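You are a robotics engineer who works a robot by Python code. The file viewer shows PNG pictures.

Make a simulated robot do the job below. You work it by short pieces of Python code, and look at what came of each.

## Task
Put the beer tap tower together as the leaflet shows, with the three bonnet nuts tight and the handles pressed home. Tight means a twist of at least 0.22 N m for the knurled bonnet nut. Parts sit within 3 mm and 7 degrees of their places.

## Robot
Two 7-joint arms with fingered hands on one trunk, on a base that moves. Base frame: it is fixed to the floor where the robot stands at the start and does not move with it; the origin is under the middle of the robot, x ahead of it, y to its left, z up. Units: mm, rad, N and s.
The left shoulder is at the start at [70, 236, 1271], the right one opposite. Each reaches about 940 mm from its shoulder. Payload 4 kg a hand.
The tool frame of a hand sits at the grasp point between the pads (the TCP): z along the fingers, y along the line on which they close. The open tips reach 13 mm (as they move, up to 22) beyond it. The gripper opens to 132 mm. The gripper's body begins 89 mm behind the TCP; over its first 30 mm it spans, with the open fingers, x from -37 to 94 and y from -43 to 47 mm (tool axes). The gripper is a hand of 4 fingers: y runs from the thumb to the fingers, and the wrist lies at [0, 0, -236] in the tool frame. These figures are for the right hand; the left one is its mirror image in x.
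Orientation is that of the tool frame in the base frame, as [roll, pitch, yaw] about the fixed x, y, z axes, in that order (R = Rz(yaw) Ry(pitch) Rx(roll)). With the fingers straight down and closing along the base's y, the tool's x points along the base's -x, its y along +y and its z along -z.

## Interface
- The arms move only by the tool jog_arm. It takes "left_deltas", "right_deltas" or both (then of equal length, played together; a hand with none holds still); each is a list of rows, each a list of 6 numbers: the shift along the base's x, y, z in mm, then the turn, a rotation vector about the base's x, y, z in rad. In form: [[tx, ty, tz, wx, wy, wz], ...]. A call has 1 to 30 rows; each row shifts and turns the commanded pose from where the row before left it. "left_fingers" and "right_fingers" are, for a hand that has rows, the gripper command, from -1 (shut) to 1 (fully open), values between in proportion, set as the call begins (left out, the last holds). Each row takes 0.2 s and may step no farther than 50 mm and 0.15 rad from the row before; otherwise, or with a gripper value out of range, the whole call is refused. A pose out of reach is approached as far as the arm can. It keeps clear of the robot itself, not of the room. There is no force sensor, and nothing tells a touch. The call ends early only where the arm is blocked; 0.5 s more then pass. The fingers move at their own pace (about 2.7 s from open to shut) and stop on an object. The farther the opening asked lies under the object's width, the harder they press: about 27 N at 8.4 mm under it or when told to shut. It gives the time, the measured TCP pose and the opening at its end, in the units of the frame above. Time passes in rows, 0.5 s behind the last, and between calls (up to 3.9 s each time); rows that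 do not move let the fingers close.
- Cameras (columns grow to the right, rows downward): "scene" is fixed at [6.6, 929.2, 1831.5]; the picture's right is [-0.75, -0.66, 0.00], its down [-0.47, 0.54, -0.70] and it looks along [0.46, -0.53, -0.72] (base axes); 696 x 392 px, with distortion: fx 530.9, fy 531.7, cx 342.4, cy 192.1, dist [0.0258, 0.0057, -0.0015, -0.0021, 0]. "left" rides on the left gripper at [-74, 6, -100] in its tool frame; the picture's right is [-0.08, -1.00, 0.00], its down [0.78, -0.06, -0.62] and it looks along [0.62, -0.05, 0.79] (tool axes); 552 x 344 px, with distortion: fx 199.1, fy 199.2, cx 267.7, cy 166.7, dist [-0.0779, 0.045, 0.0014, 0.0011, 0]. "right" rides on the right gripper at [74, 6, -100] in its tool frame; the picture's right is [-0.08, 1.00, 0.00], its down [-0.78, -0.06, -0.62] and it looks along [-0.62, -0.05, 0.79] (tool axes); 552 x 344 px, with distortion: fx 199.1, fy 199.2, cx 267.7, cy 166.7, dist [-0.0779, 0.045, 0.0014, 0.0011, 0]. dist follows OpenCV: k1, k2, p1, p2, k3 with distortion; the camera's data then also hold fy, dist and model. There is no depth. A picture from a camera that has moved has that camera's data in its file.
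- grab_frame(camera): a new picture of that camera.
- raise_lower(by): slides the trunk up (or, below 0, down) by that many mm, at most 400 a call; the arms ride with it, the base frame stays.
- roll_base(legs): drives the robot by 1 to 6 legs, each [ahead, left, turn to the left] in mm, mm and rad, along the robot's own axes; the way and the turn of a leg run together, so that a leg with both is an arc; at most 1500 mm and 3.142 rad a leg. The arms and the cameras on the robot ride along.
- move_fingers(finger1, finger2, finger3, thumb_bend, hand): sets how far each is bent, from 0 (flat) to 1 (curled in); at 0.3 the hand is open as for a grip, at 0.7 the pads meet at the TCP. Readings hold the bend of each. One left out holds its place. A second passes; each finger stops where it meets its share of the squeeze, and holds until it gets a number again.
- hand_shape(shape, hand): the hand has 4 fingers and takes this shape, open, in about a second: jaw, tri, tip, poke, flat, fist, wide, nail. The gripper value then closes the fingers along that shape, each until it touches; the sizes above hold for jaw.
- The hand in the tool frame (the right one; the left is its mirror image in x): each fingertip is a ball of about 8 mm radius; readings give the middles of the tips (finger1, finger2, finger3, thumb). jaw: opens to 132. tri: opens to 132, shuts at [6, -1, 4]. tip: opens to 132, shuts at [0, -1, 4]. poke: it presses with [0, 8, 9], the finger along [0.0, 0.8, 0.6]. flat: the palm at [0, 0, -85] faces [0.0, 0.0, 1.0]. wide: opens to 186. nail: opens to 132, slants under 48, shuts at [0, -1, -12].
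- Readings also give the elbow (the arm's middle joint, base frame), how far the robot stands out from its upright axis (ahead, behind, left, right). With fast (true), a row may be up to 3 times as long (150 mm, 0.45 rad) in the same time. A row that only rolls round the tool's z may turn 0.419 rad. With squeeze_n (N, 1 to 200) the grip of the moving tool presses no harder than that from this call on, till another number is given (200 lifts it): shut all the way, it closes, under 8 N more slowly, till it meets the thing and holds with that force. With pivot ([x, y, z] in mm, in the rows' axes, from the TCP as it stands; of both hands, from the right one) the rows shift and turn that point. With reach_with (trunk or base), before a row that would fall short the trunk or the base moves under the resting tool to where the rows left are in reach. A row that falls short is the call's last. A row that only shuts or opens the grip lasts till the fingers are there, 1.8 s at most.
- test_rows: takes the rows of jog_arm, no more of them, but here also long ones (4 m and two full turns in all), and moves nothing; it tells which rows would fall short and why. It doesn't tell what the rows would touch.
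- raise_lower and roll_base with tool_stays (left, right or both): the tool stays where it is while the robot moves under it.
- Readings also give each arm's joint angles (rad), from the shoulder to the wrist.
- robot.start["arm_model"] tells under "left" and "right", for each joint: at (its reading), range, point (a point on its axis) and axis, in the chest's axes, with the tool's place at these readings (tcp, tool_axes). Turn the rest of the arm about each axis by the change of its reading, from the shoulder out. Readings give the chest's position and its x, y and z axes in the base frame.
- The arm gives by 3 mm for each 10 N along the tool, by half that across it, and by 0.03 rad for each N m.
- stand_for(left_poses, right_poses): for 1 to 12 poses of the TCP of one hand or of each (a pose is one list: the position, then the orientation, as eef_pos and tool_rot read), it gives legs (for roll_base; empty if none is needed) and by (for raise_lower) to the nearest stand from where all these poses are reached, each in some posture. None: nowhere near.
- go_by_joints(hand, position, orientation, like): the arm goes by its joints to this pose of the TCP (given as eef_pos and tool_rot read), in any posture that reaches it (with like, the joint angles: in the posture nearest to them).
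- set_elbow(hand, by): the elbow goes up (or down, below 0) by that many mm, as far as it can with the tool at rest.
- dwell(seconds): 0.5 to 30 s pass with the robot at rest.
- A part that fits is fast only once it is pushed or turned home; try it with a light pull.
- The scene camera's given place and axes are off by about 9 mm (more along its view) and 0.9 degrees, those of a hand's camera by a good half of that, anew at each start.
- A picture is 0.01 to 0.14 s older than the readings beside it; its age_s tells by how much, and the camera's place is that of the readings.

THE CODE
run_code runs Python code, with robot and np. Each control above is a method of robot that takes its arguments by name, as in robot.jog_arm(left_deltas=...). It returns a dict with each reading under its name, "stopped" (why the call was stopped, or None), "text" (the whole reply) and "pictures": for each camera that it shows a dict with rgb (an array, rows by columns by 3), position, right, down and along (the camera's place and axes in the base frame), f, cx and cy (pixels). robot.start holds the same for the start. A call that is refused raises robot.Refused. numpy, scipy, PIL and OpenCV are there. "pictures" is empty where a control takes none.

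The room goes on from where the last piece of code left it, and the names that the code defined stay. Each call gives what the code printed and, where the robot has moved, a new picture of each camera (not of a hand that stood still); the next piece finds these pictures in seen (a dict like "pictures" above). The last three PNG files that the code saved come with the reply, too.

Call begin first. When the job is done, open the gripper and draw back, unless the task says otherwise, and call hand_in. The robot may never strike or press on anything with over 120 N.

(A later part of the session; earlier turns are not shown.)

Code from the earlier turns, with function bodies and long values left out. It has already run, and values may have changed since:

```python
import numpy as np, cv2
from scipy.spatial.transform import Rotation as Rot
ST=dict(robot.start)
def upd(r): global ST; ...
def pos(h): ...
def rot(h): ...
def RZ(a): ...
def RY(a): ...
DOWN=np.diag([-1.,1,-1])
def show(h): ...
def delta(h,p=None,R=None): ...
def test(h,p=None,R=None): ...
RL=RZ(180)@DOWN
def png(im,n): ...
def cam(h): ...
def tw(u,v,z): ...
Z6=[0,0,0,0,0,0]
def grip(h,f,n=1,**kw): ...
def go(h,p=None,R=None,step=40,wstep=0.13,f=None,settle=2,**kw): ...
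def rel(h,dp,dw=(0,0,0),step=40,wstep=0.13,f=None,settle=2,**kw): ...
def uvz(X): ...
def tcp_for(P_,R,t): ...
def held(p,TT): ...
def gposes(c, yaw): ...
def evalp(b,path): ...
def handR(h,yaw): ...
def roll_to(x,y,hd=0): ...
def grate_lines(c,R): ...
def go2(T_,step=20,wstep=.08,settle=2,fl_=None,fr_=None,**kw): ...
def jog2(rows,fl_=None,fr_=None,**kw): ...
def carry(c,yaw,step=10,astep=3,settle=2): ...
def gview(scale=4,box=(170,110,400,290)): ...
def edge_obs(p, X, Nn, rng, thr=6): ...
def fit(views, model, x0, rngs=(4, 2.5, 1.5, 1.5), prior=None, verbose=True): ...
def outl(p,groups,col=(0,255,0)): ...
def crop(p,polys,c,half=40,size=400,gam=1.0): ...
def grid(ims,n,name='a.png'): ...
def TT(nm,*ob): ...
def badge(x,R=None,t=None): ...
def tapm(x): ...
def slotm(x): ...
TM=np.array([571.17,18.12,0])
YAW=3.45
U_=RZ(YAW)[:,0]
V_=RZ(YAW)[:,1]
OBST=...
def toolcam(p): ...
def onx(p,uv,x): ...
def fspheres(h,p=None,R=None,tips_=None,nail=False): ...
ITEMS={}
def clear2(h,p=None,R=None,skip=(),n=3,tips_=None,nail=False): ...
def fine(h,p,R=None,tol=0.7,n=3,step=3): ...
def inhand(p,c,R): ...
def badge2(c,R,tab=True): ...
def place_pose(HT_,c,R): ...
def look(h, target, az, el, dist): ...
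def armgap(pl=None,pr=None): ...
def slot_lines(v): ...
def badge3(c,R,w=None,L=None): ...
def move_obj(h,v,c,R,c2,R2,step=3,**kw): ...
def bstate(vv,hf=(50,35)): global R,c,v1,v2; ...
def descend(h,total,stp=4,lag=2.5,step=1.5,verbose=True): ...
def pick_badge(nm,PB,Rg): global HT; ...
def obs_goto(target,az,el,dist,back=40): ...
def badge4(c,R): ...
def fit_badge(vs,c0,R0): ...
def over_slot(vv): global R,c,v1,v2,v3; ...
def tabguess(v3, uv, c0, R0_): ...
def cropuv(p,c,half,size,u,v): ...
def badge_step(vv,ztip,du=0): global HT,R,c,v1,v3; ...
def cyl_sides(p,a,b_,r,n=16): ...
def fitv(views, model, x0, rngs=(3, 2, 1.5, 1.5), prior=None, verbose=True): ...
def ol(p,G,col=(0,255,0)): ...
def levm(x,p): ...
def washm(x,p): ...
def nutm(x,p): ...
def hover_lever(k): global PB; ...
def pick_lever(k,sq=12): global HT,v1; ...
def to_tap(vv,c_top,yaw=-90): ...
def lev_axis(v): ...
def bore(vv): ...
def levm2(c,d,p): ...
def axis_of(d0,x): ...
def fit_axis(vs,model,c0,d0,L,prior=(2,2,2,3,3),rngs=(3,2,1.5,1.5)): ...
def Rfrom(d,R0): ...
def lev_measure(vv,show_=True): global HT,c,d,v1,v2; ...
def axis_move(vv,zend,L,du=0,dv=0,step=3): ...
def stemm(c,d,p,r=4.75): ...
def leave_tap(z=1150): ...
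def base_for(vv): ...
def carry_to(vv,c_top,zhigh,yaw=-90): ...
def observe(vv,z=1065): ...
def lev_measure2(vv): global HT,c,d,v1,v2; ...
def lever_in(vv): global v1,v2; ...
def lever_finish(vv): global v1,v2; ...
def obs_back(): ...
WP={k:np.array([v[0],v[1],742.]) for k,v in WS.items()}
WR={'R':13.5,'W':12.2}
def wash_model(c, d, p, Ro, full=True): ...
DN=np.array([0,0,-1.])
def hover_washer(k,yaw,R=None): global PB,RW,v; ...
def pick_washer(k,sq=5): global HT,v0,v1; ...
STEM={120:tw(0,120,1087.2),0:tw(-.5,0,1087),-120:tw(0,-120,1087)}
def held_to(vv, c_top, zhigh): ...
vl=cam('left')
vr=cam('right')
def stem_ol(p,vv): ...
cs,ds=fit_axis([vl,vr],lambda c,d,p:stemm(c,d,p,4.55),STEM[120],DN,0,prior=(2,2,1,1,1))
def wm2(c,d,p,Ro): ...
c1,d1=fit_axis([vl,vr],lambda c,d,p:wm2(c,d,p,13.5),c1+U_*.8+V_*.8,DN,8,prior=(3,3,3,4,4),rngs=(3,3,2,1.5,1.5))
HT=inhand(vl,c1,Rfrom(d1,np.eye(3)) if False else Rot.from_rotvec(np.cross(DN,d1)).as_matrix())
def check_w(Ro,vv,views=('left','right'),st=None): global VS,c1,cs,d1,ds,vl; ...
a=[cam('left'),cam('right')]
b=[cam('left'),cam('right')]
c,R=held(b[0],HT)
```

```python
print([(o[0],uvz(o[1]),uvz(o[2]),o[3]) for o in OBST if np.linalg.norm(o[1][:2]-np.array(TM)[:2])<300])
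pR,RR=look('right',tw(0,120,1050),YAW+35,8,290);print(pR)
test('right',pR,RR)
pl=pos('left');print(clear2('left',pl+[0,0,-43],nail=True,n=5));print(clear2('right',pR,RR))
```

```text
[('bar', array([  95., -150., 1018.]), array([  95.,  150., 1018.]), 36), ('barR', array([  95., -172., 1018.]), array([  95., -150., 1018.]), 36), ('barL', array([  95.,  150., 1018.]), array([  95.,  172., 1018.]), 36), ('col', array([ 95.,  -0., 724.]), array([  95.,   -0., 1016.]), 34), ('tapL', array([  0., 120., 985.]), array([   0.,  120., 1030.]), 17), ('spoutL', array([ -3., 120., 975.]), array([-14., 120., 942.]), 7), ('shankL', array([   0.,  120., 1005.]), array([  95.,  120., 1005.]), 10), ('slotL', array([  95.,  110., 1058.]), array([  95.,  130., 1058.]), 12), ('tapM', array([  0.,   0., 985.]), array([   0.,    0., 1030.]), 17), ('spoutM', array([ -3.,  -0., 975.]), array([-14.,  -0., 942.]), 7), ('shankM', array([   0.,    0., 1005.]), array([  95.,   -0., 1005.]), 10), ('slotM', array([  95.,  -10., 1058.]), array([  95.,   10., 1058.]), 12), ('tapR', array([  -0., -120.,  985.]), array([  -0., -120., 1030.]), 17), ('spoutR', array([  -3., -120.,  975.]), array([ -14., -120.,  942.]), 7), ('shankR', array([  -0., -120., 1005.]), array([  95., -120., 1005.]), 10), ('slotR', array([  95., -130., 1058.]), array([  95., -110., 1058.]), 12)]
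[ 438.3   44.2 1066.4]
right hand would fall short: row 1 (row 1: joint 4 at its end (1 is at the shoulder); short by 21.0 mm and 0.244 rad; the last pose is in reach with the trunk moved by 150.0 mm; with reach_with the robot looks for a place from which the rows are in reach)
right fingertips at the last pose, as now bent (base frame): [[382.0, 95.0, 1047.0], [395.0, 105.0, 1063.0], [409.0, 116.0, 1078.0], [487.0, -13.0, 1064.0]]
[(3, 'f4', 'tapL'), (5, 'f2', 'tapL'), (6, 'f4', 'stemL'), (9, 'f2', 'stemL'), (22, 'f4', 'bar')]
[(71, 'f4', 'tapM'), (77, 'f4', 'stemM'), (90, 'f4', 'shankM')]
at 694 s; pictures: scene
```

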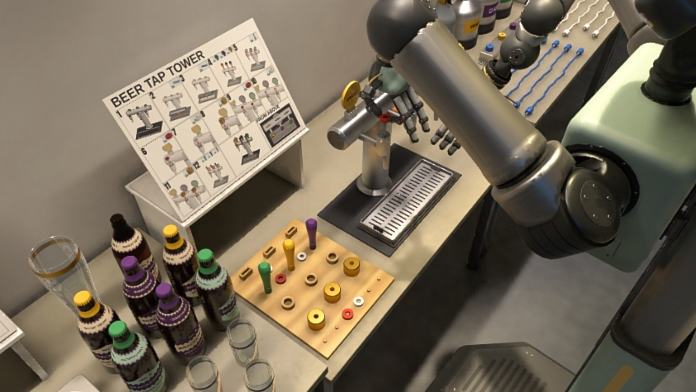

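```python
test('right',pos('right')+[0,-70,-15])
obs_back();print(armgap())
v1=cam('left');c,R=held(v1,HT)
move_obj('left',v1,c,R,tw(-.6,119.5,1068),R,step=3)
a=[cam('left'),cam('right')];c,R=held(a[0],HT);print(uvz(c),armgap())
move_obj('left',a[0],c,R,tw(0,120,1052),R,step=3)
b=[cam('left'),cam('right')];c,R=held(b[0],HT);print(uvz(c),armgap());show('left')
grid([crop(p,[],c-[0,0,5],50,480) for p in a+b],2)
```

```text
right hand would fall short: row 1 (row 1: joint 4, 5 at its end (1 is at the shoulder); short by 12.0 mm and 0.0 rad; the last pose is in reach with the trunk moved by 50.0 mm; with reach_with the robot looks for a place from which the rows are in reach)
right fingertips at the last pose, as now bent (base frame): [[410.0, 20.0, 1029.0], [428.0, 29.0, 1041.0], [447.0, 39.0, 1051.0], [495.0, -105.0, 1039.0]]
NOTE: ['right hand out of reach, approached as far as the arm can: row 3 (row 3: joint 4, 5 at its end (1 is at the shoulder); short by 13.0 mm and 0.0 rad)']
(52, 'f3', 'f3')
[  -0.5  120.2 1067.7] (48, 'f3', 'f3')
[  -0.2  120.5 1052.9] (48, 'f3', 'f3')
left pos [ 562.2  138.  1042.7] rot [179.    2.3 -86.6] gap 21.3 q [2.119, 0.126, -2.103, 1.574, -1.162, 0.553, -0.108] elb [397.4, 355.6, 1437.4] t 699.4
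at 699 s; pictures: scene, right, left, a.png
```

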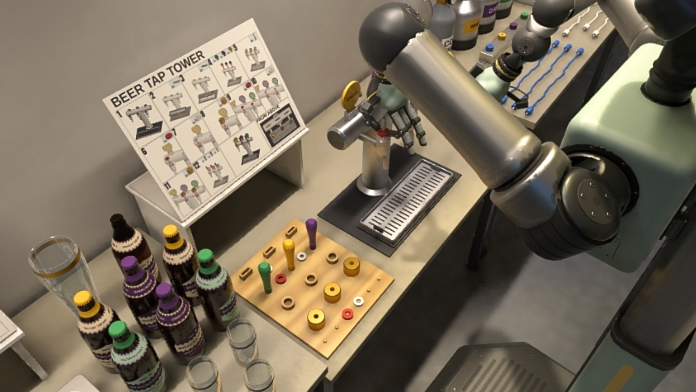

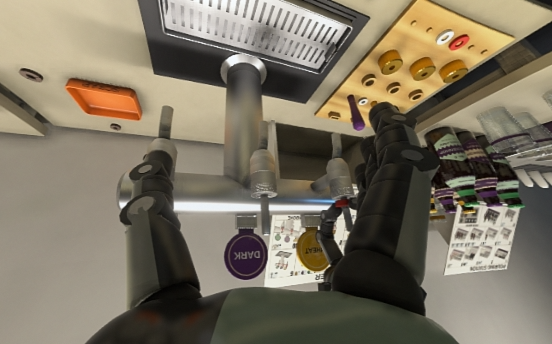

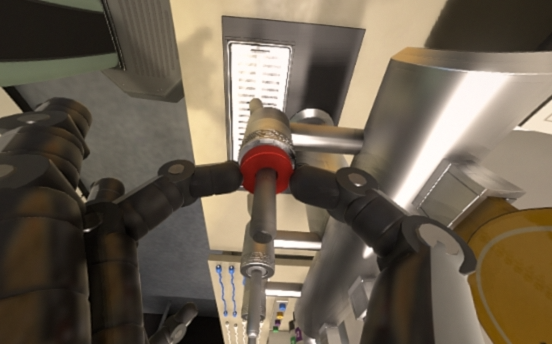

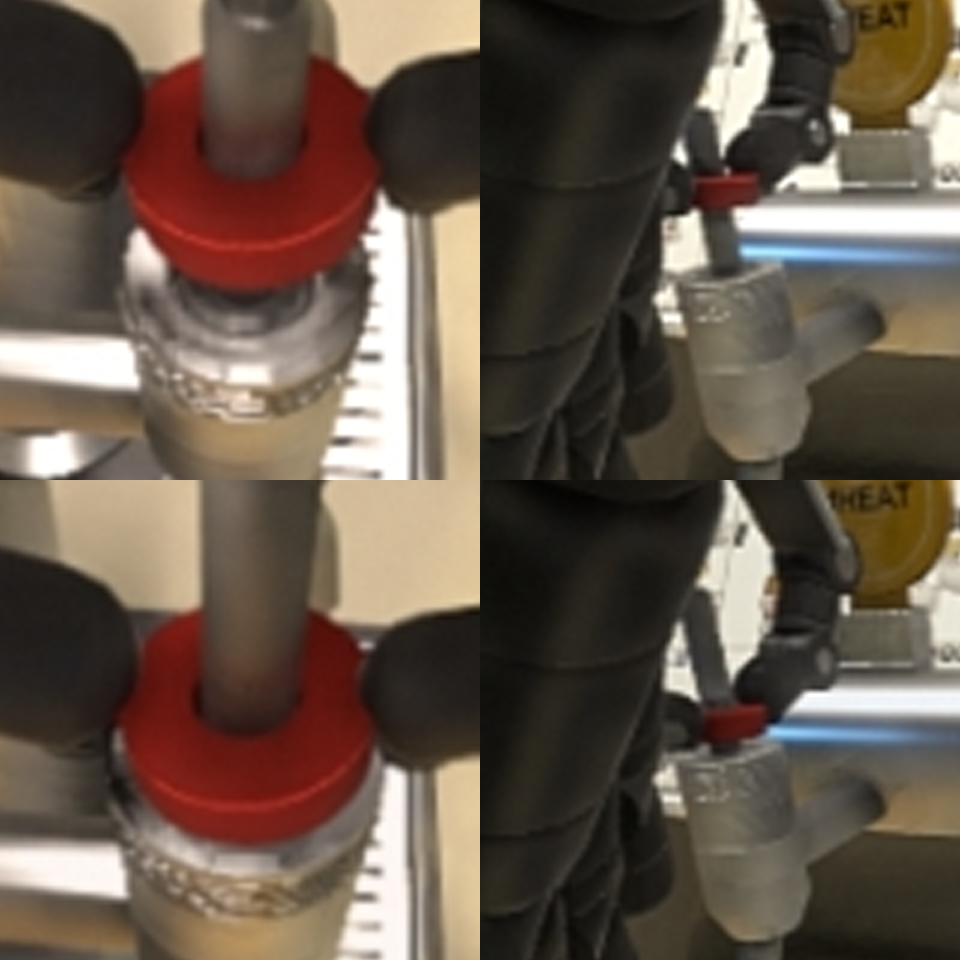

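```python
descend('left',3.6,stp=1.2,lag=1.5)
a=[cam('left'),cam('right')]
grip('left',-0.47,3);show('left');print(ST['left_fingertips'])
b=[cam('left'),cam('right')]
rel('left',[0,0,70],step=12)
cc=[cam('left'),cam('right')]
grid([crop(p,[],tw(0,120,1048),45,400) for p in [a[0],b[0],cc[0],a[1],b[1],cc[1]]],3)
```

```text
descend [(1039.7, -1.8), (1040.3, 0.0), (1038.4, -0.7)]
left pos [ 561.5  137.9 1038.1] rot [178.9   2.3 -86.7] gap 35.3 q [2.112, 0.124, -2.105, 1.573, -1.159, 0.546, -0.106] elb [398.9, 354.7, 1436.4] t 702.9
[[-23.3, 100.8, -11.8], [-0.1, 25.5, -10.8], [22.4, 102.7, -11.2], [0.0, -28.1, -11.8]]
at 705 s; pictures: scene, left, a.png
```

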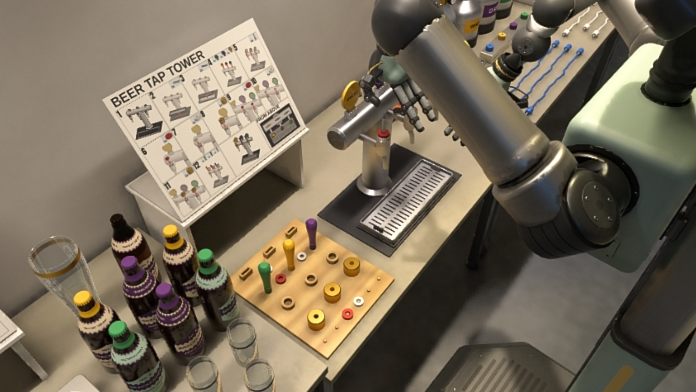

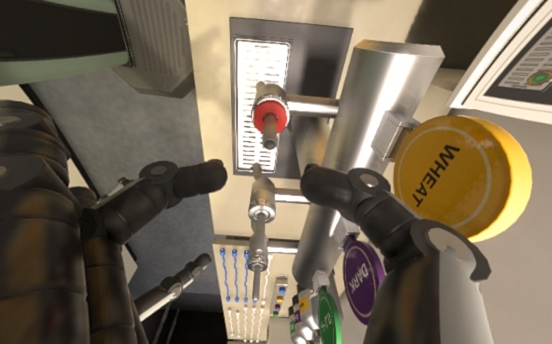

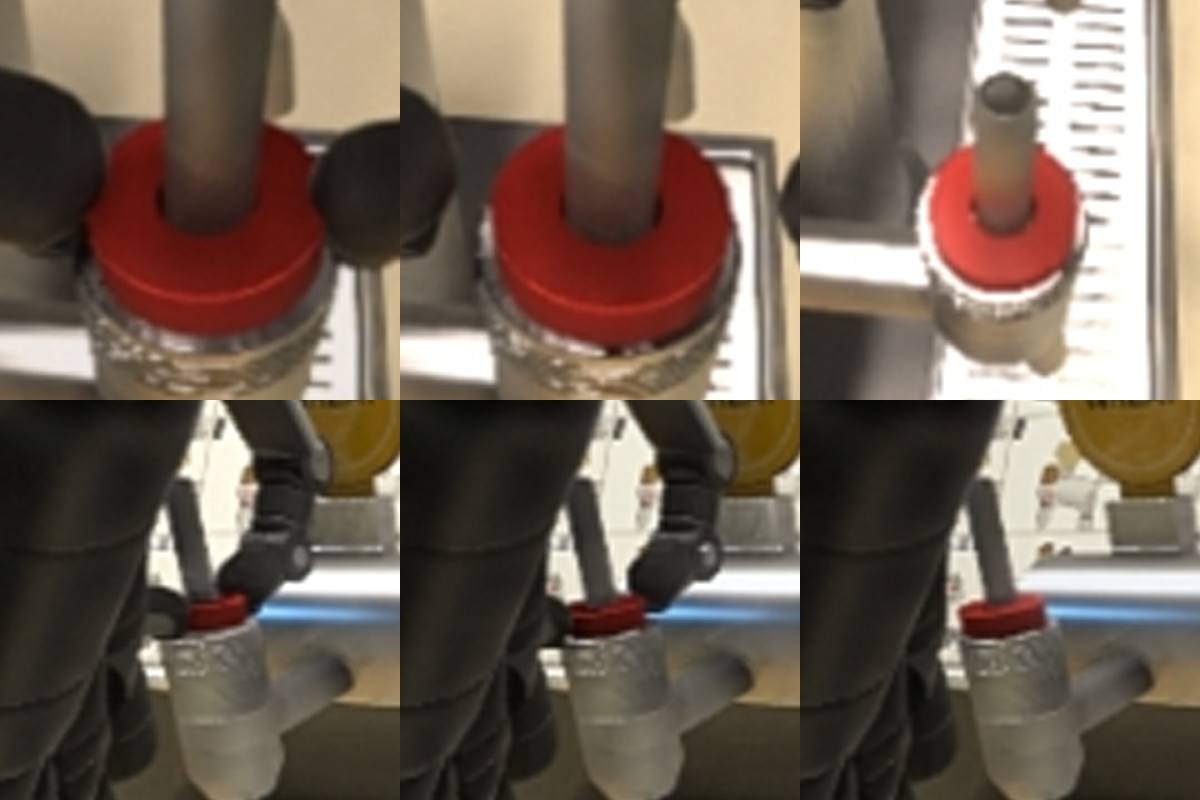

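```python
print(list(ITEMS), WR)
def hsph(h,p=None,R=None,tips_=None,nail=False):
    p=pos(h) if p is None else np.array(p,float);R=rot(h) if R is None else R;sx=1 if h=='right' else -1
    S=fspheres(h,p,R,tips_,nail)
    for z in(-200,-180,-160): S.append(('flange',p+R@[0,0,z],36))
    for z in(-140,-120,-100): S.append(('palm',p+R@[0,0,z],46))
    return S+[('cam',p+R@[sx*74,6,-105],24),('cam',p+R@[sx*70,6,-135],20)]
def handgap(pl=None,Rl=None,pr=None,Rr=None):
    A=hsph('left',pl,Rl);B_=hsph('right',pr,Rr)
    return min((round(np.linalg.norm(a[1]-b_[1])-a[2]-b_[2]),a[0],b_[0]) for a in A for b_ in B_)
leave_tap(1160);print(armgap())
RW=RZ(-110)@RL
for z in (90,50,22,5,-4): print(z,clear2('left',np.r_[WP['W1'][:2],732+z],RW,skip=('W1',),nail=True))
test('left',np.r_[WP['W1'][:2],732],RW)
```

```text
['hY', 'hP', 'hG', 'bY', 'bG', 'bP', 'nut0', 'nut1', 'nut2', 'stemL', 'stemM', 'stemR', 'R1', 'W1', 'W3', 'R3', 'W2', 'ring0', 'ring1', 'ring2', 'holdY', 'holdG', 'holdP'] {'R': 13.5, 'W': 12.2}
(184, 'f3', 'f3')
90 [(71, 'f4', 'nut1'), (76, 'f4', 'nut2'), (88, 'f2', 'R1')]
50 [(37, 'f4', 'nut1'), (42, 'f4', 'nut2'), (51, 'f2', 'R1')]
22 [(21, 'f4', 'nut1'), (26, 'f4', 'nut2'), (29, 'f2', 'R1')]
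5 [(17, 'f4', 'nut1'), (20, 'f4', 'nut2'), (21, 'f2', 'R1')]
-4 [(16, 'f4', 'nut1'), (17, 'f4', 'nut2'), (19, 'f2', 'R1')]
every row is in reach
left fingertips at the last pose, as now bent (base frame): [[353.0, 426.0, 741.0], [415.0, 378.0, 743.0], [335.0, 383.0, 743.0], [466.0, 360.0, 744.0]]
at 708 s; pictures: scene, left
```

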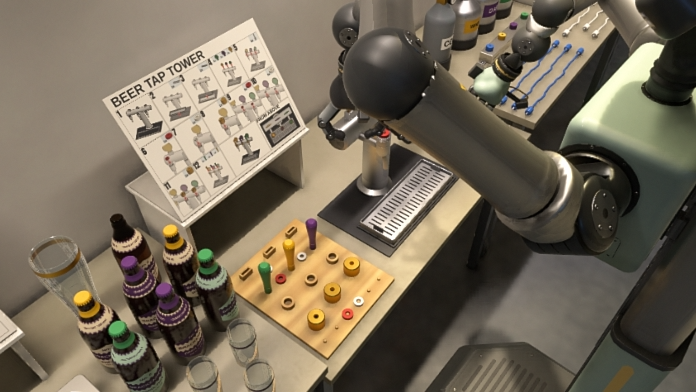

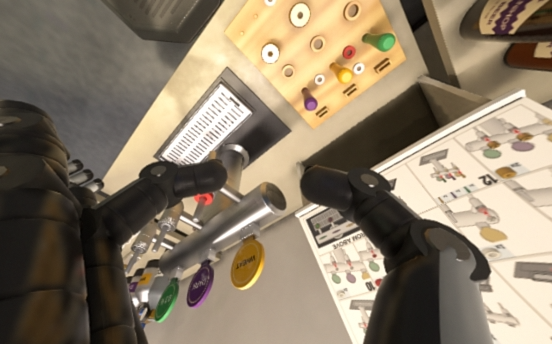

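```python
go('left',[460,350,950],RZ(-110)@RL,step=35,settle=0)
hover_washer('W1',-110);show('left')
```

```text
fit [439.9, 369.63] n 82 med 0.1
shift [-0.1 -0. ]
left pos [440.  368.  753.7] rot [ 179.9    0.  -110. ] gap 35.6 q [1.477, 0.838, -2.154, 1.913, -0.963, -0.267, -0.904] elb [344.9, 582.3, 1229.2] t 715.4
at 715 s; pictures: scene, left, a.png
```

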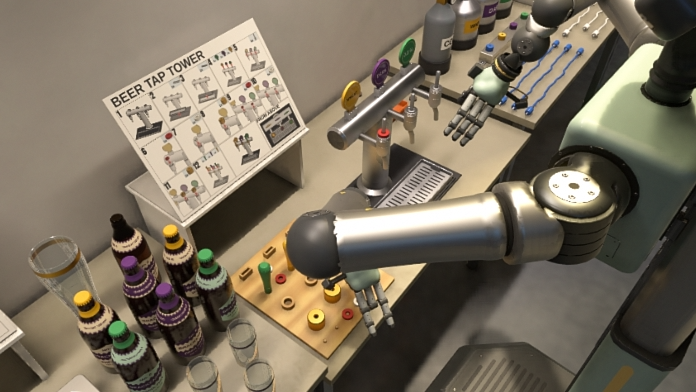

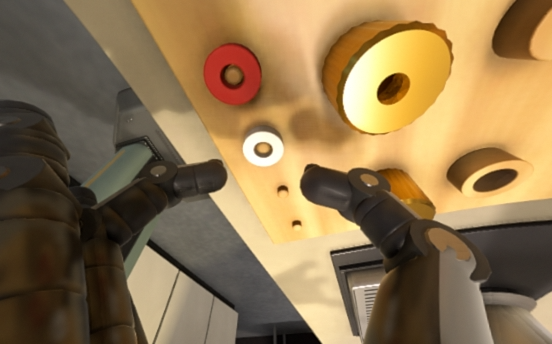

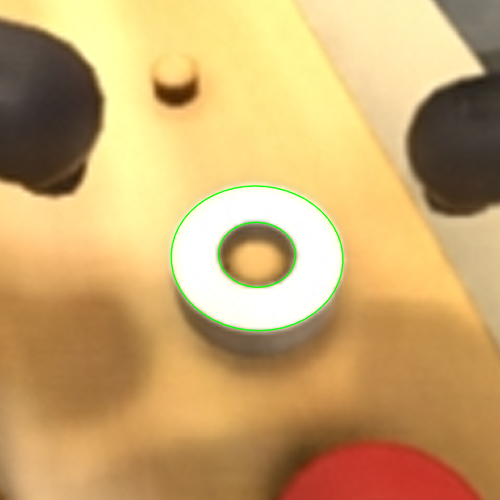

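```python
pick_washer('W1',5)
```

```text
descend [(735.6, 1.2), (734.3, 1.4), (732.2, 0.8), (730.9, 1.0), (729.2, 0.8), (729.6, 2.7)]
left pos [439.8 366.9 730.1] rot [ 179.9    0.3 -110.1] gap 20.6 q [1.424, 0.812, -2.161, 1.859, -0.92, -0.286, -0.937] elb [345.0, 576.3, 1216.1] t 722.8
[[-22.3, 100.0, -10.2], [0.1, 17.9, -9.9], [22.4, 102.7, -11.2], [-0.3, -20.5, -11.8]]
left pos [441.4 368.4 753.9] rot [ 179.9    0.2 -110.2] gap 18.7 q [1.47, 0.838, -2.142, 1.913, -0.974, -0.272, -0.909] elb [340.9, 579.5, 1227.5] t 724.1
[[-23.8, 84.2, 1.2], [-0.9, 15.6, -10.7], [23.7, 91.3, -2.8], [0.3, -20.5, -13.2]]
at 724 s; pictures: scene, left, a.png
```

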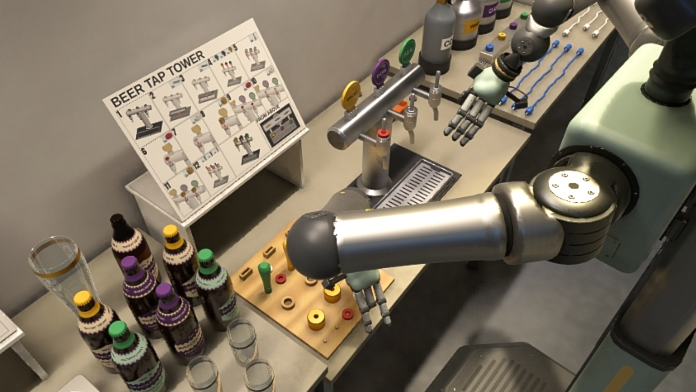

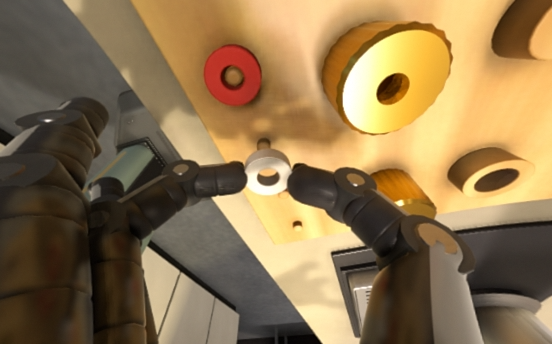

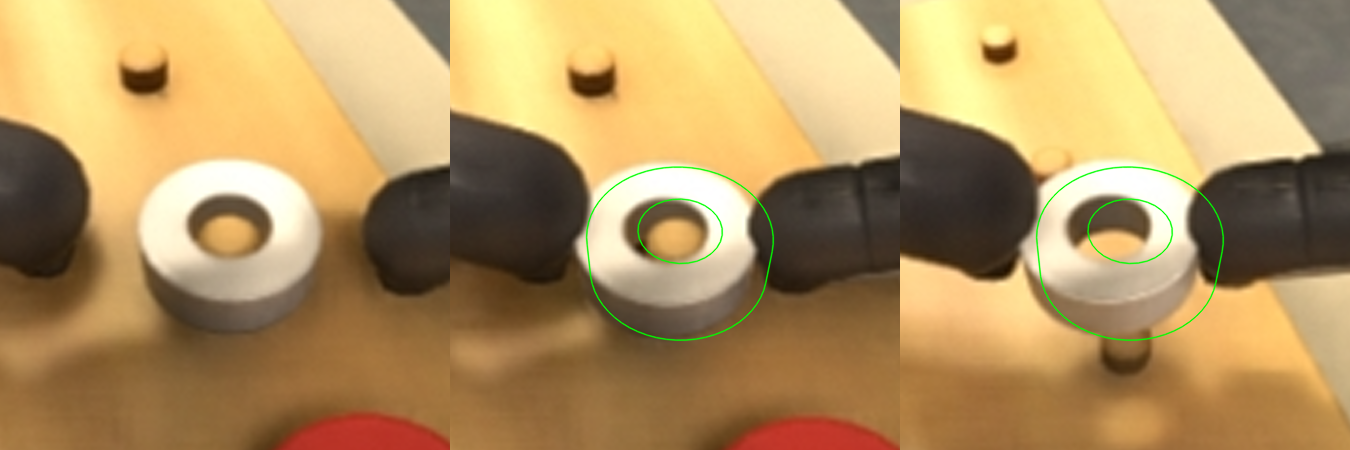

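```python
ITEMS.pop('W1')
def refitHT(vs,Ro,prior=(3,3,2,3,3),shift=(0,0,0)):
    global HT
    c,R=held(vs[0],HT);c=c+vs[0]['tR']@np.array(shift,float)
    c1,d1=fit_axis(vs,lambda c,d,p:wash_model(c,d,p,Ro),c,-R[:,2],8,prior=prior,rngs=(3,3,2,1.5,1.5))
    R1=Rot.from_rotvec(np.cross(-R[:,2],d1)).as_matrix()@R
    HT=inhand(vs[0],c1,R1);print('HT',HT[0],HT[1][:,2]);return c1,d1
WR['W']=12.0
c1,d1=refitHT([v1],12.0,shift=(0,-2.3,0))
png(crop(v1,ol(v1,wash_model(c1,d1,v1,12.0)),c1,40,480),'b.png')
HT=(HT[0],inhand(v1,c1,np.eye(3))[1])
p,R=place_pose(HT,tw(0,120,1108),RZ(YAW-90+110));print(p,handgap(p,R),handgap(p-[0,0,50],R))
```

```text
fit [0.47, -0.06, 0.48, -5.2, -3.15] n 90 med 0.15
end [-106.8  358.   758.5] tilt u,v [-5.4 -2.8]
HT [ -0.9  -2.6 -12.3] [-0.1 -0.1 -1. ]
[ 561.3  136.9 1095.7] (58, 'f3', 'f3') (47, 'f3', 'f3')
at 724 s; pictures: b.png
```

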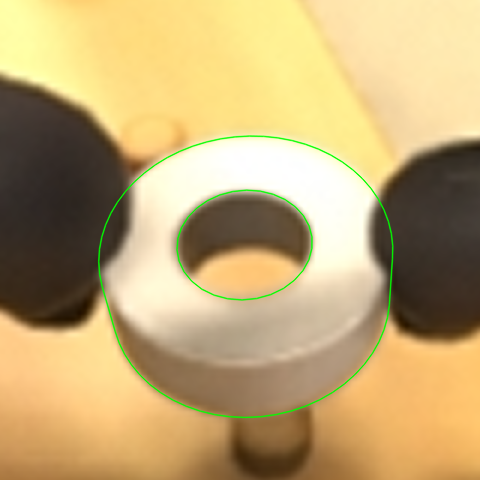

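```python
held_to(120,tw(0,120,1110),1160)
PO=np.array([460.,31.9,1057.6])-tw(0,120,0);RO=RZ(YAW+24)@RY(-28)@DOWN
def obs2(vv,off=(0,0,0)):
    p=tw(0,vv,0)+PO+np.array(off);g=handgap(pr=p,Rr=RO);print('pred gap',g,clear2('right',p,RO,n=1))
    if g[0]>12: go('right',p,RO,step=15)
    print(armgap())
obs2(120,(0,-5,0))
check_w(12.0,120)
```

```text
left pos [ 562.2  140.6 1095.8] rot [180.    0.5 -86.6] gap 17.4 q [2.213, 0.162, -2.07, 1.587, -1.19, 0.625, -0.126] elb [381.3, 368.7, 1465.5] t 734.6
[(16, 'f2', 'stemL'), (19, 'f4', 'stemL'), (22, 'f4', 'bY')]
pred gap (23, 'f3', 'f3') [(73, 'f4', 'tapM')]
(24, 'f3', 'f3')
fit [-1.04, -1.44, -3.12, -3.83, 7.1] n 133 med 0.31
end [  -0.4  123.5 1098. ] tilt u,v [-3.3  7.5]
fit [-0.93, -0.55, -0.01, 4.22, 2.66] n 100 med 0.2
end [  -1.   119.5 1087.2] tilt u,v [4.4 2.4]
at 736 s; pictures: scene, right, left, a.png
```

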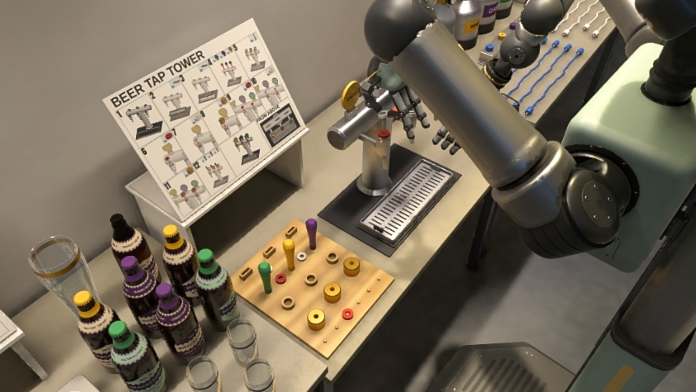

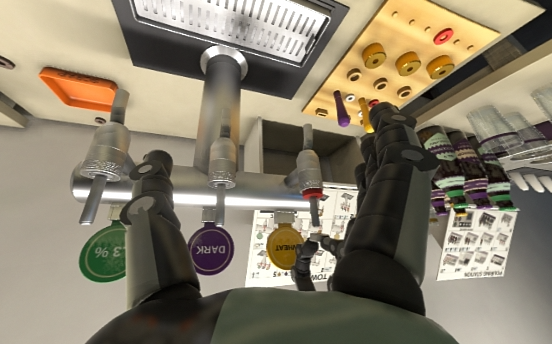

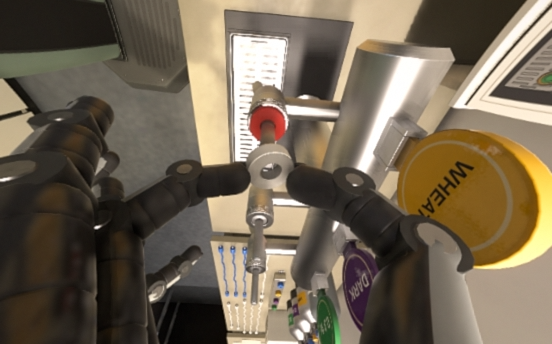

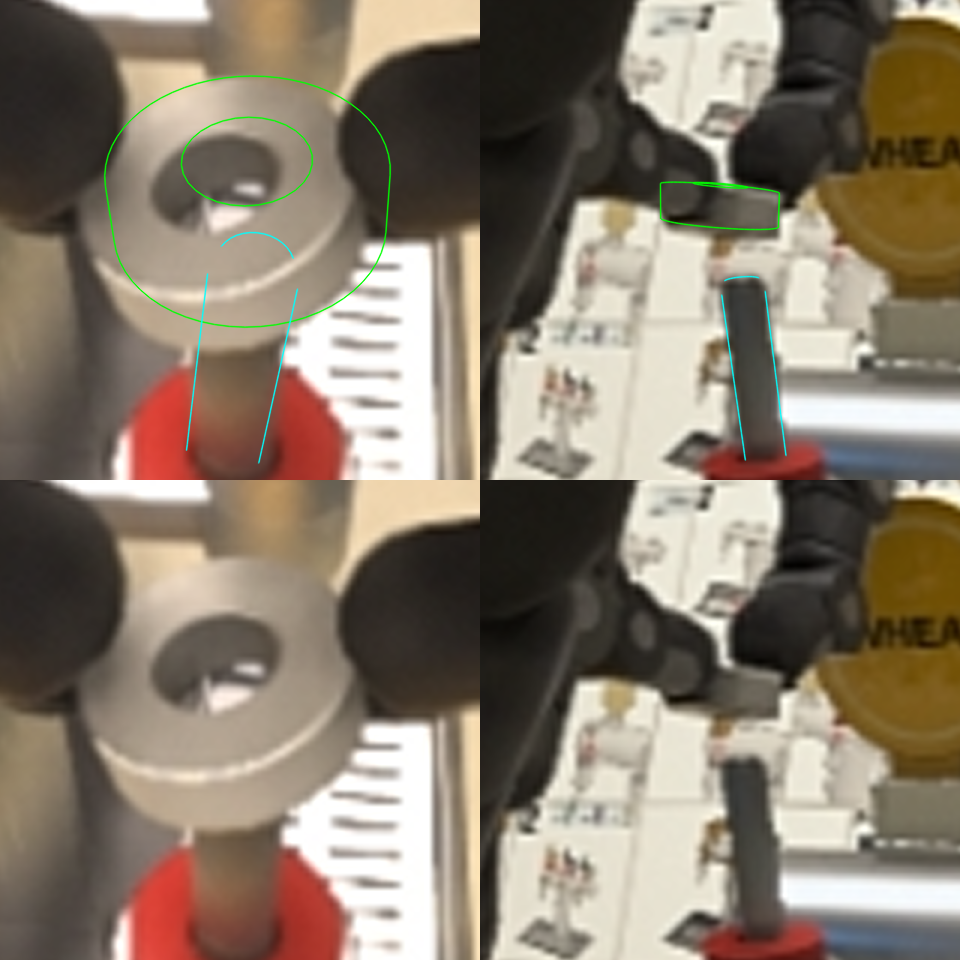

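```python
best=[]
d0=DN-U_*.25+V_*.1;d0/=np.linalg.norm(d0)
c2,d2=fit_axis(VS,lambda c,d,p:wash_model(c,d,p,12.0),c1+U_*2.3+[0,0,-1.5],d0,8,prior=(3,3,3,8,8),rngs=(3,3,2,2,1.5,1.5))
print(uvz(c2))
grid([crop(p,ol(p,wash_model(c2,d2,p,12.0))+stem_ol(p,120),c2-[0,0,12],40,520) for p in VS],2);print(ST['left_fingertips'])
```

```text
fit [0.35, 1.42, 0.05, -3.33, -6.34] n 165 med 0.29
end [   0.4  123.7 1096.9] tilt u,v [-17.3  -0.6]
[   2.8  123.8 1104.5]
[[-22.8, 82.5, 2.3], [-0.2, 13.4, -12.4], [23.7, 91.3, -2.8], [-0.5, -21.0, -13.0]]
at 736 s; pictures: a.png
```

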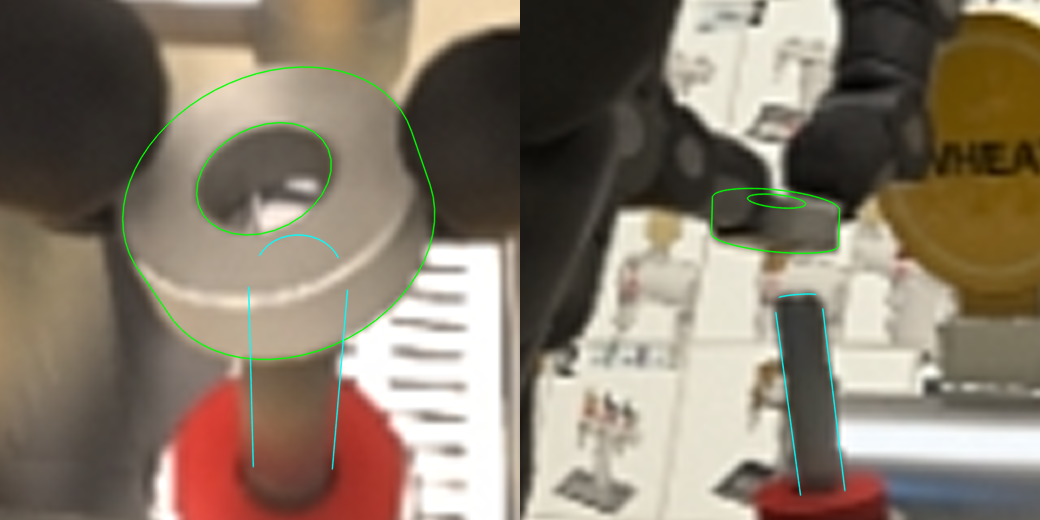

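```python
R2w=Rot.from_rotvec(np.cross(DN,d2)/np.linalg.norm(np.cross(DN,d2))*np.arccos(d2@DN)).as_matrix()
HT=inhand(VS[0],c2,R2w)
tgt=tw(-.3,119.6,1091+8)
p,R=place_pose(HT,tgt,np.eye(3));print(p,handgap(p,R),handgap(p-[0,0,12],R,pos('right')+[0,-15,-10]),clear2('left',p,R,nail=True))
dpl,dwl=delta('left',p,R);n=6
g=handgap(p-[0,0,12],R,pos('right')+[0,-15,-10])
if g[0]>10:
    r=upd(robot.jog_arm(left_deltas=[list(map(float,np.r_[dpl,dwl]/n))]*n+[Z6]*2,right_deltas=[[0,-5,-3.3,0,0,0]]*3+[Z6]*5));print(r['stopped'])
    check_w(12.0,120);show('left');print(armgap())
```

```text
[ 562.   136.7 1090.3] (15, 'f3', 'f3') (21, 'f3', 'f3') [(11, 'f2', 'stemL'), (17, 'f4', 'stemL'), (41, 'f4', 'bY')]
None
fit [0.85, -1.65, -2.51, 3.74, -6.45] n 174 med 0.39
end [   1.4  118.1 1090.1] tilt u,v [ 2.9 -6.7]
fit [-0.01, 0.84, -0.66, -0.61, 0.52] n 105 med 0.19
end [   0.   120.8 1086.5] tilt u,v [-0.6  0.6]
left pos [ 562.3  136.5 1092. ] rot [-162.9    1.   -86.3] gap 16.7 q [2.264, 0.202, -2.026, 1.857, -1.145, 0.271, 0.108] elb [368.7, 379.5, 1476.8] t 737.8
(23, 'f3', 'f3')
at 738 s; pictures: scene, right, left, a.png
```

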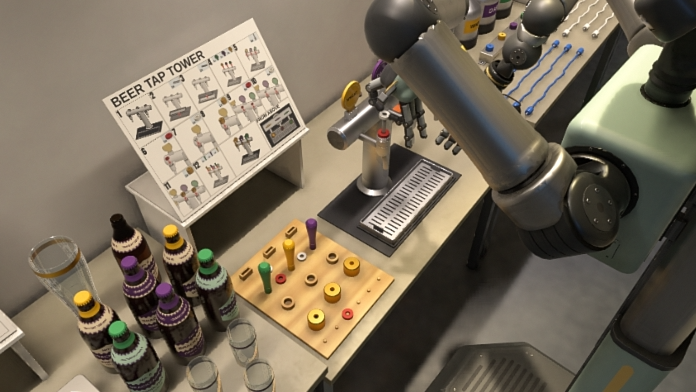

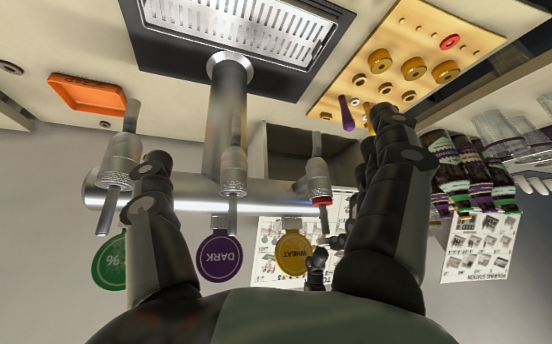

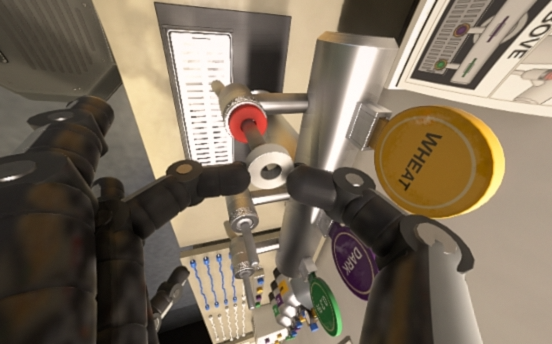

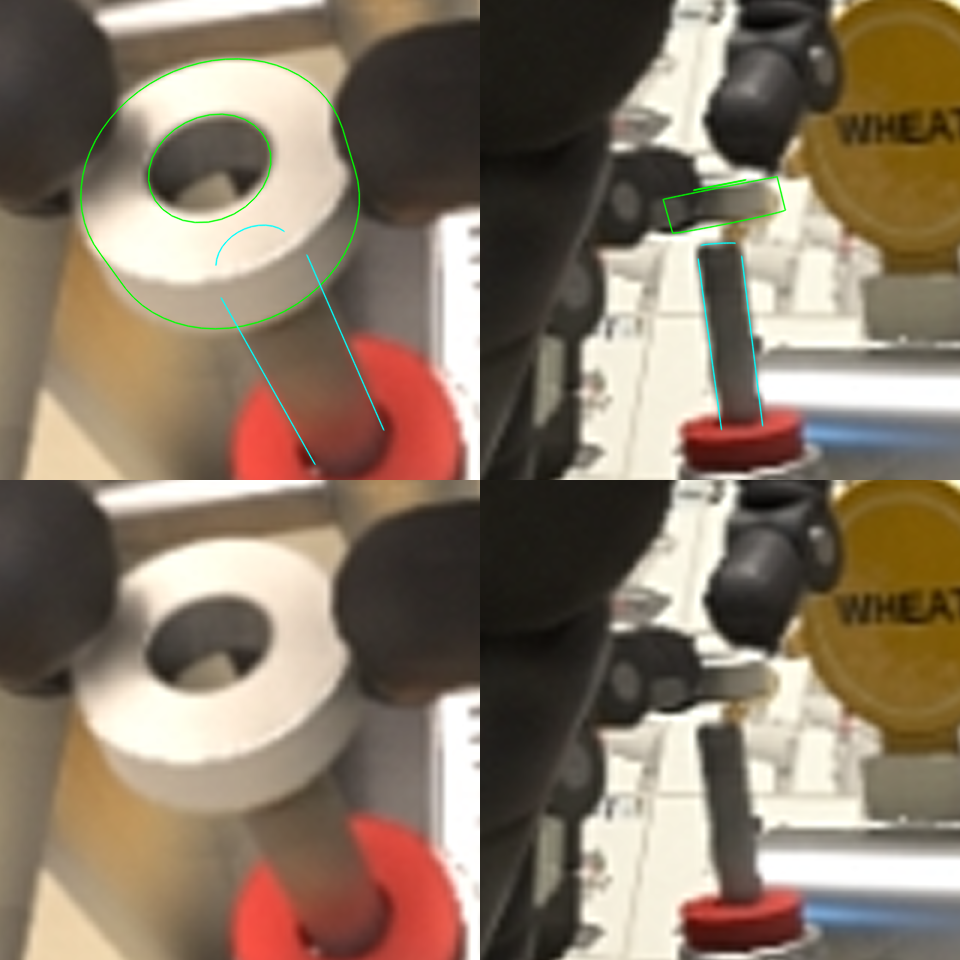

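```python
c2,d2=fit_axis(VS,lambda c,d,p:wash_model(c,d,p,11.8),c1+U_*.5,DN,8,prior=(3,3,3,6,6),rngs=(3,2,2,1.5,1.5,1.5))
im1=[crop(p,ol(p,wash_model(c2,d2,p,11.8))+ol(p,stemm(cs,ds,p,4.55),(0,255,255)),c2-[0,0,12],40,480) for p in VS]
e=c2+d2*8;dp=cs-e;dp[2]=-1.0;print(dp)
Rw=Rot.from_rotvec(np.cross(DN,d2)).as_matrix();HT=inhand(VS[0],c2,Rw)
rel('left',dp,step=3)
check_w(11.8,120,st=cs);show('left')
```

```text
fit [-0.4, -0.73, -0.05, 3.14, -5.01] n 150 med 0.27
end [   1.4  117.6 1090.1] tilt u,v [ 2.8 -5.2]
[-1.6  3.1 -1. ]
fit [0.32, -0.58, -0.79, -1.34, -0.09] n 157 med 0.33
end [   0.6  119.9 1088. ] tilt u,v [ 1.8 -4.9]
fit [-0.37, -0.26, 0.28, -0.93, 0.08] n 114 med 0.24
end [  -0.3  120.6 1086.8] tilt u,v [-0.9  0.1]
left pos [ 560.7  139.3 1090.5] rot [-162.5    1.2  -86.3] gap 16.7 q [2.265, 0.204, -2.03, 1.868, -1.147, 0.26, 0.112] elb [368.9, 383.9, 1476.8] t 738.7
at 739 s; pictures: scene, left, a.png
```

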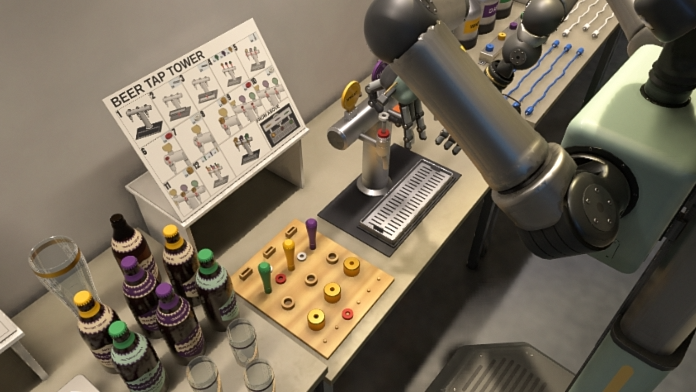

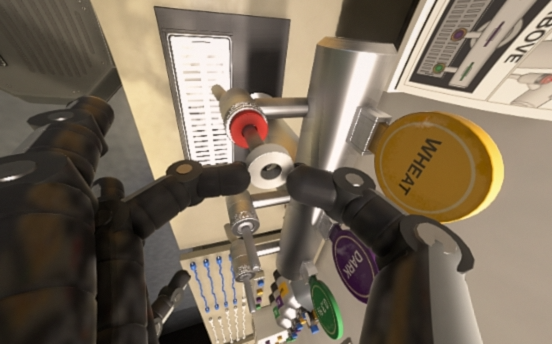

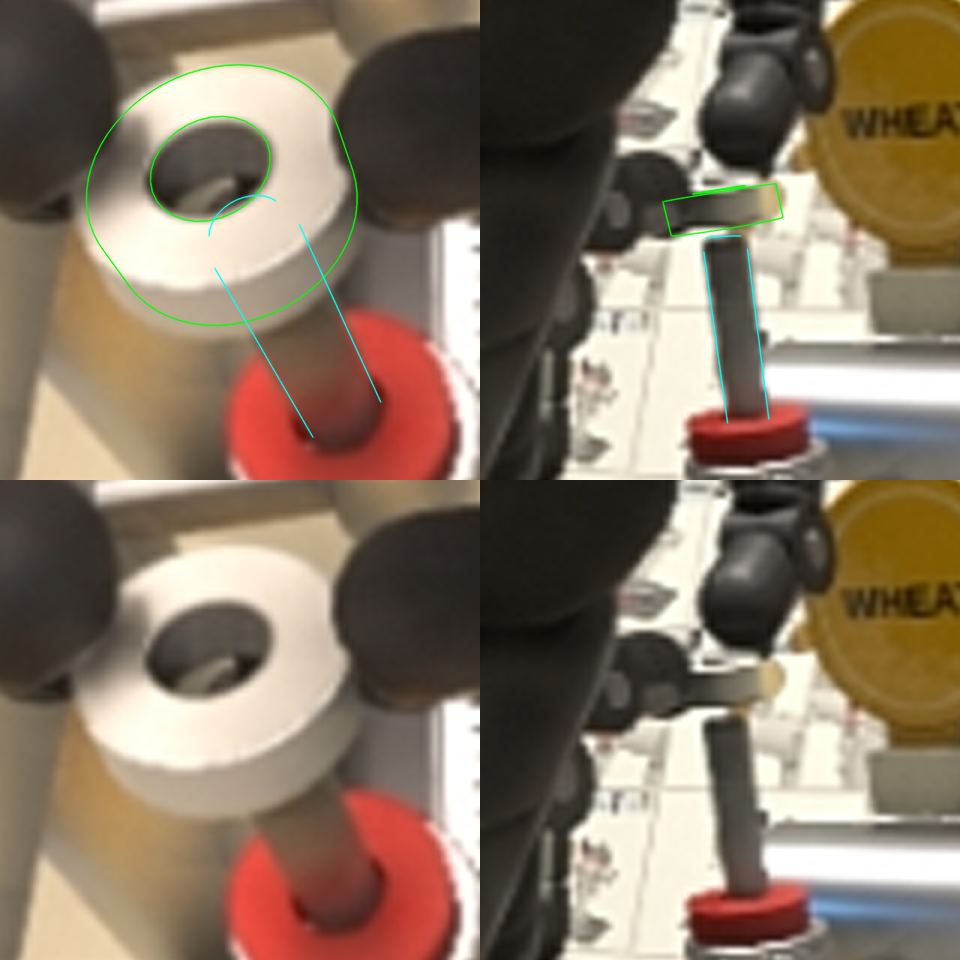

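```python
rel('left',-U_*.8+[0,0,-2],step=1)
a=[cam('left'),cam('right')]
rel('left',[0,0,-2.5],step=1)
b=[cam('left'),cam('right')]
c,R=held(b[0],HT);print(uvz(c));show('left');print(armgap())
grid([crop(p,[],c-[0,0,8],30,480) for p in a+b],2)
```

```text
[  -1.2  121.5 1092.8]
left pos [ 559.7  140.  1087.2] rot [-162.5    1.2  -86.3] gap 16.8 q [2.258, 0.204, -2.03, 1.874, -1.147, 0.251, 0.119] elb [370.0, 383.1, 1479.1] t 740.9
(21, 'f3', 'f3')
at 741 s; pictures: scene, left, a.png
```

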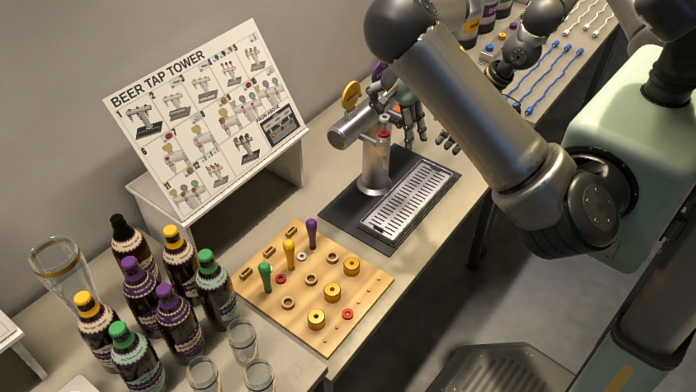

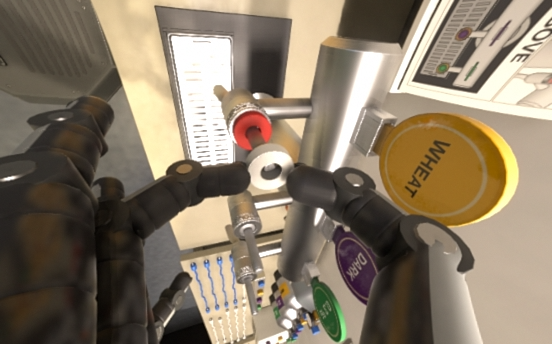

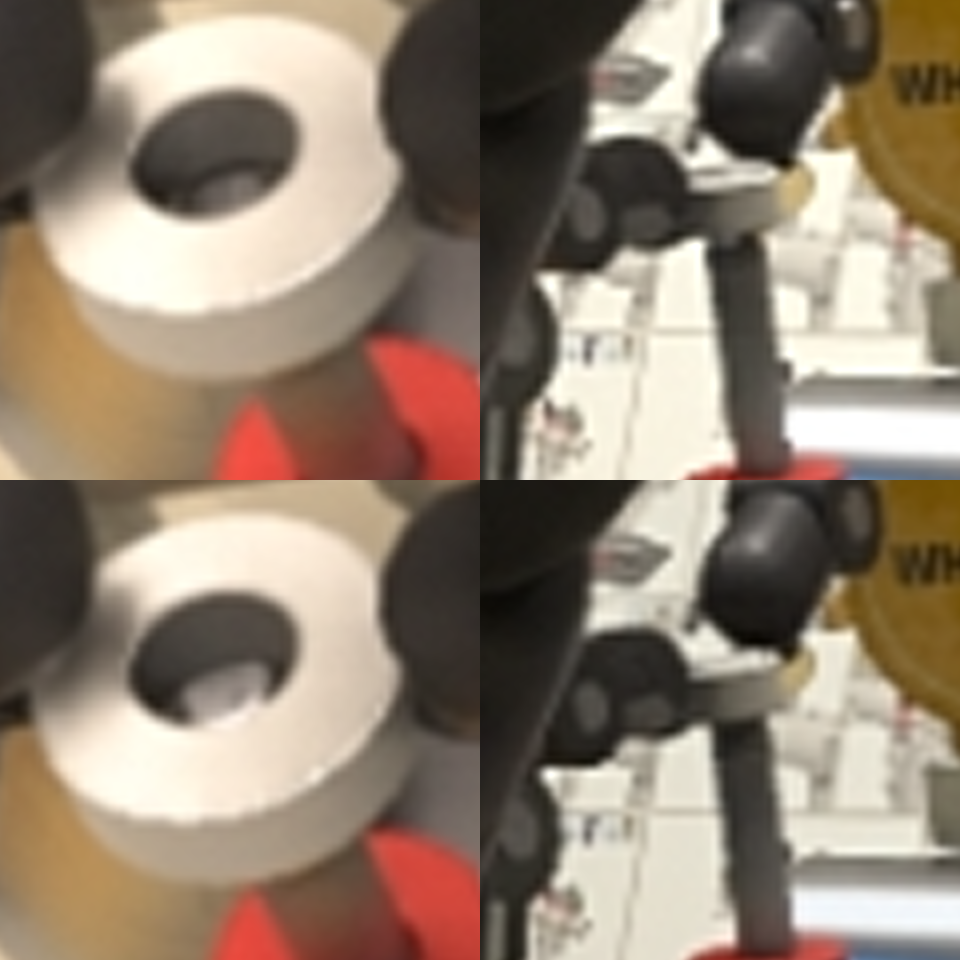

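```python
rel('left',[0,0,-8],step=2)
a=[cam('left'),cam('right')]
c,R=held(a[0],HT);print(uvz(c))
rel('right',[5,-40,-5],step=20,settle=0)
print(handgap(pos('left')-[0,0,27]),clear2('left',pos('left')-[0,0,27],nail=True,n=5))
grid([crop(p,[],c-[0,0,8],40,480) for p in a],2)
```

```text
[  -1.   121.5 1089.8]
(50, 'f3', 'f3') [(0, 'f4', 'stemL'), (7, 'f2', 'stemL'), (14, 'f2', 'tapL'), (23, 'f4', 'tapL'), (40, 'f4', 'bY')]
at 743 s; pictures: scene, right, left, a.png
```

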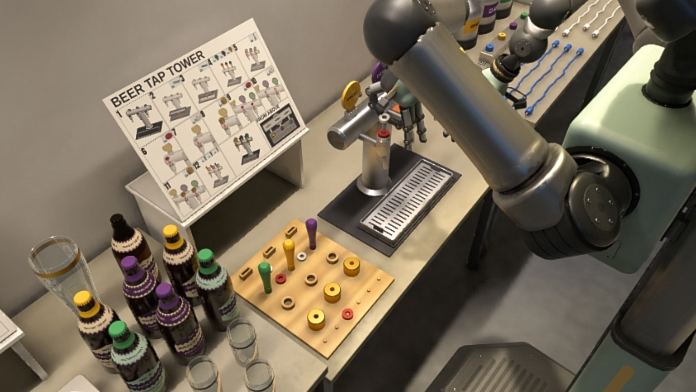

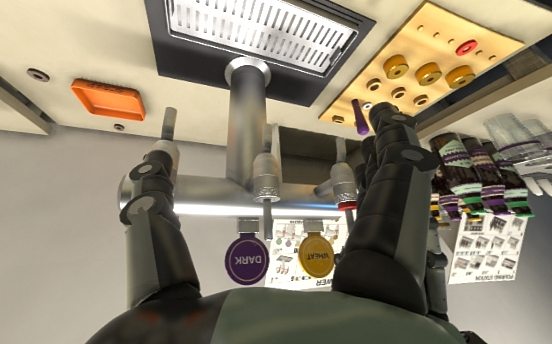

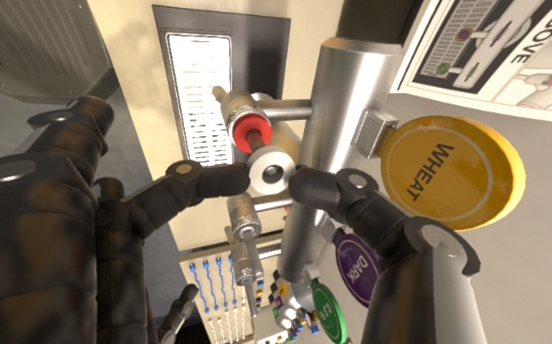

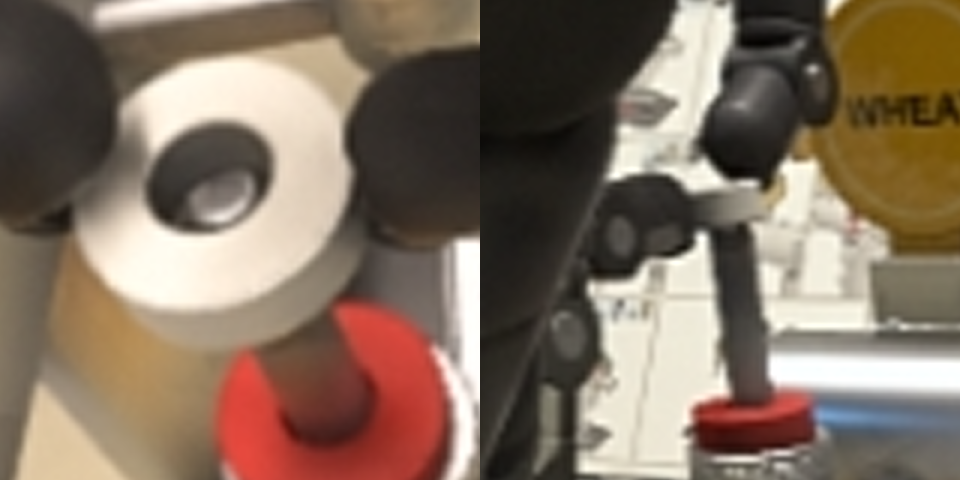

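```python
show('left')
rel('left',[0,0,7],step=3)
rel('right',[-5,45,5],step=20);print(armgap());show('left')
VS=[cam('left'),cam('right')];c,R=held(VS[0],HT);print(uvz(c))
grid([crop(p,[],c-[0,0,8],30,600) for p in VS],2)
```

```text
left pos [ 560.8  139.1 1082.9] rot [-162.2    1.   -86.2] gap 18.8 q [2.251, 0.208, -2.032, 1.878, -1.141, 0.236, 0.122] elb [369.8, 382.9, 1473.8] t 743.3
(18, 'f3', 'f3')
left pos [ 559.6  138.5 1085.2] rot [-162.4    1.2  -86.2] gap 16.5 q [2.253, 0.204, -2.03, 1.874, -1.147, 0.244, 0.119] elb [365.8, 381.7, 1479.1] t 745.7
[  -1.5  120.9 1091.2]
at 746 s; pictures: scene, right, a.png
```

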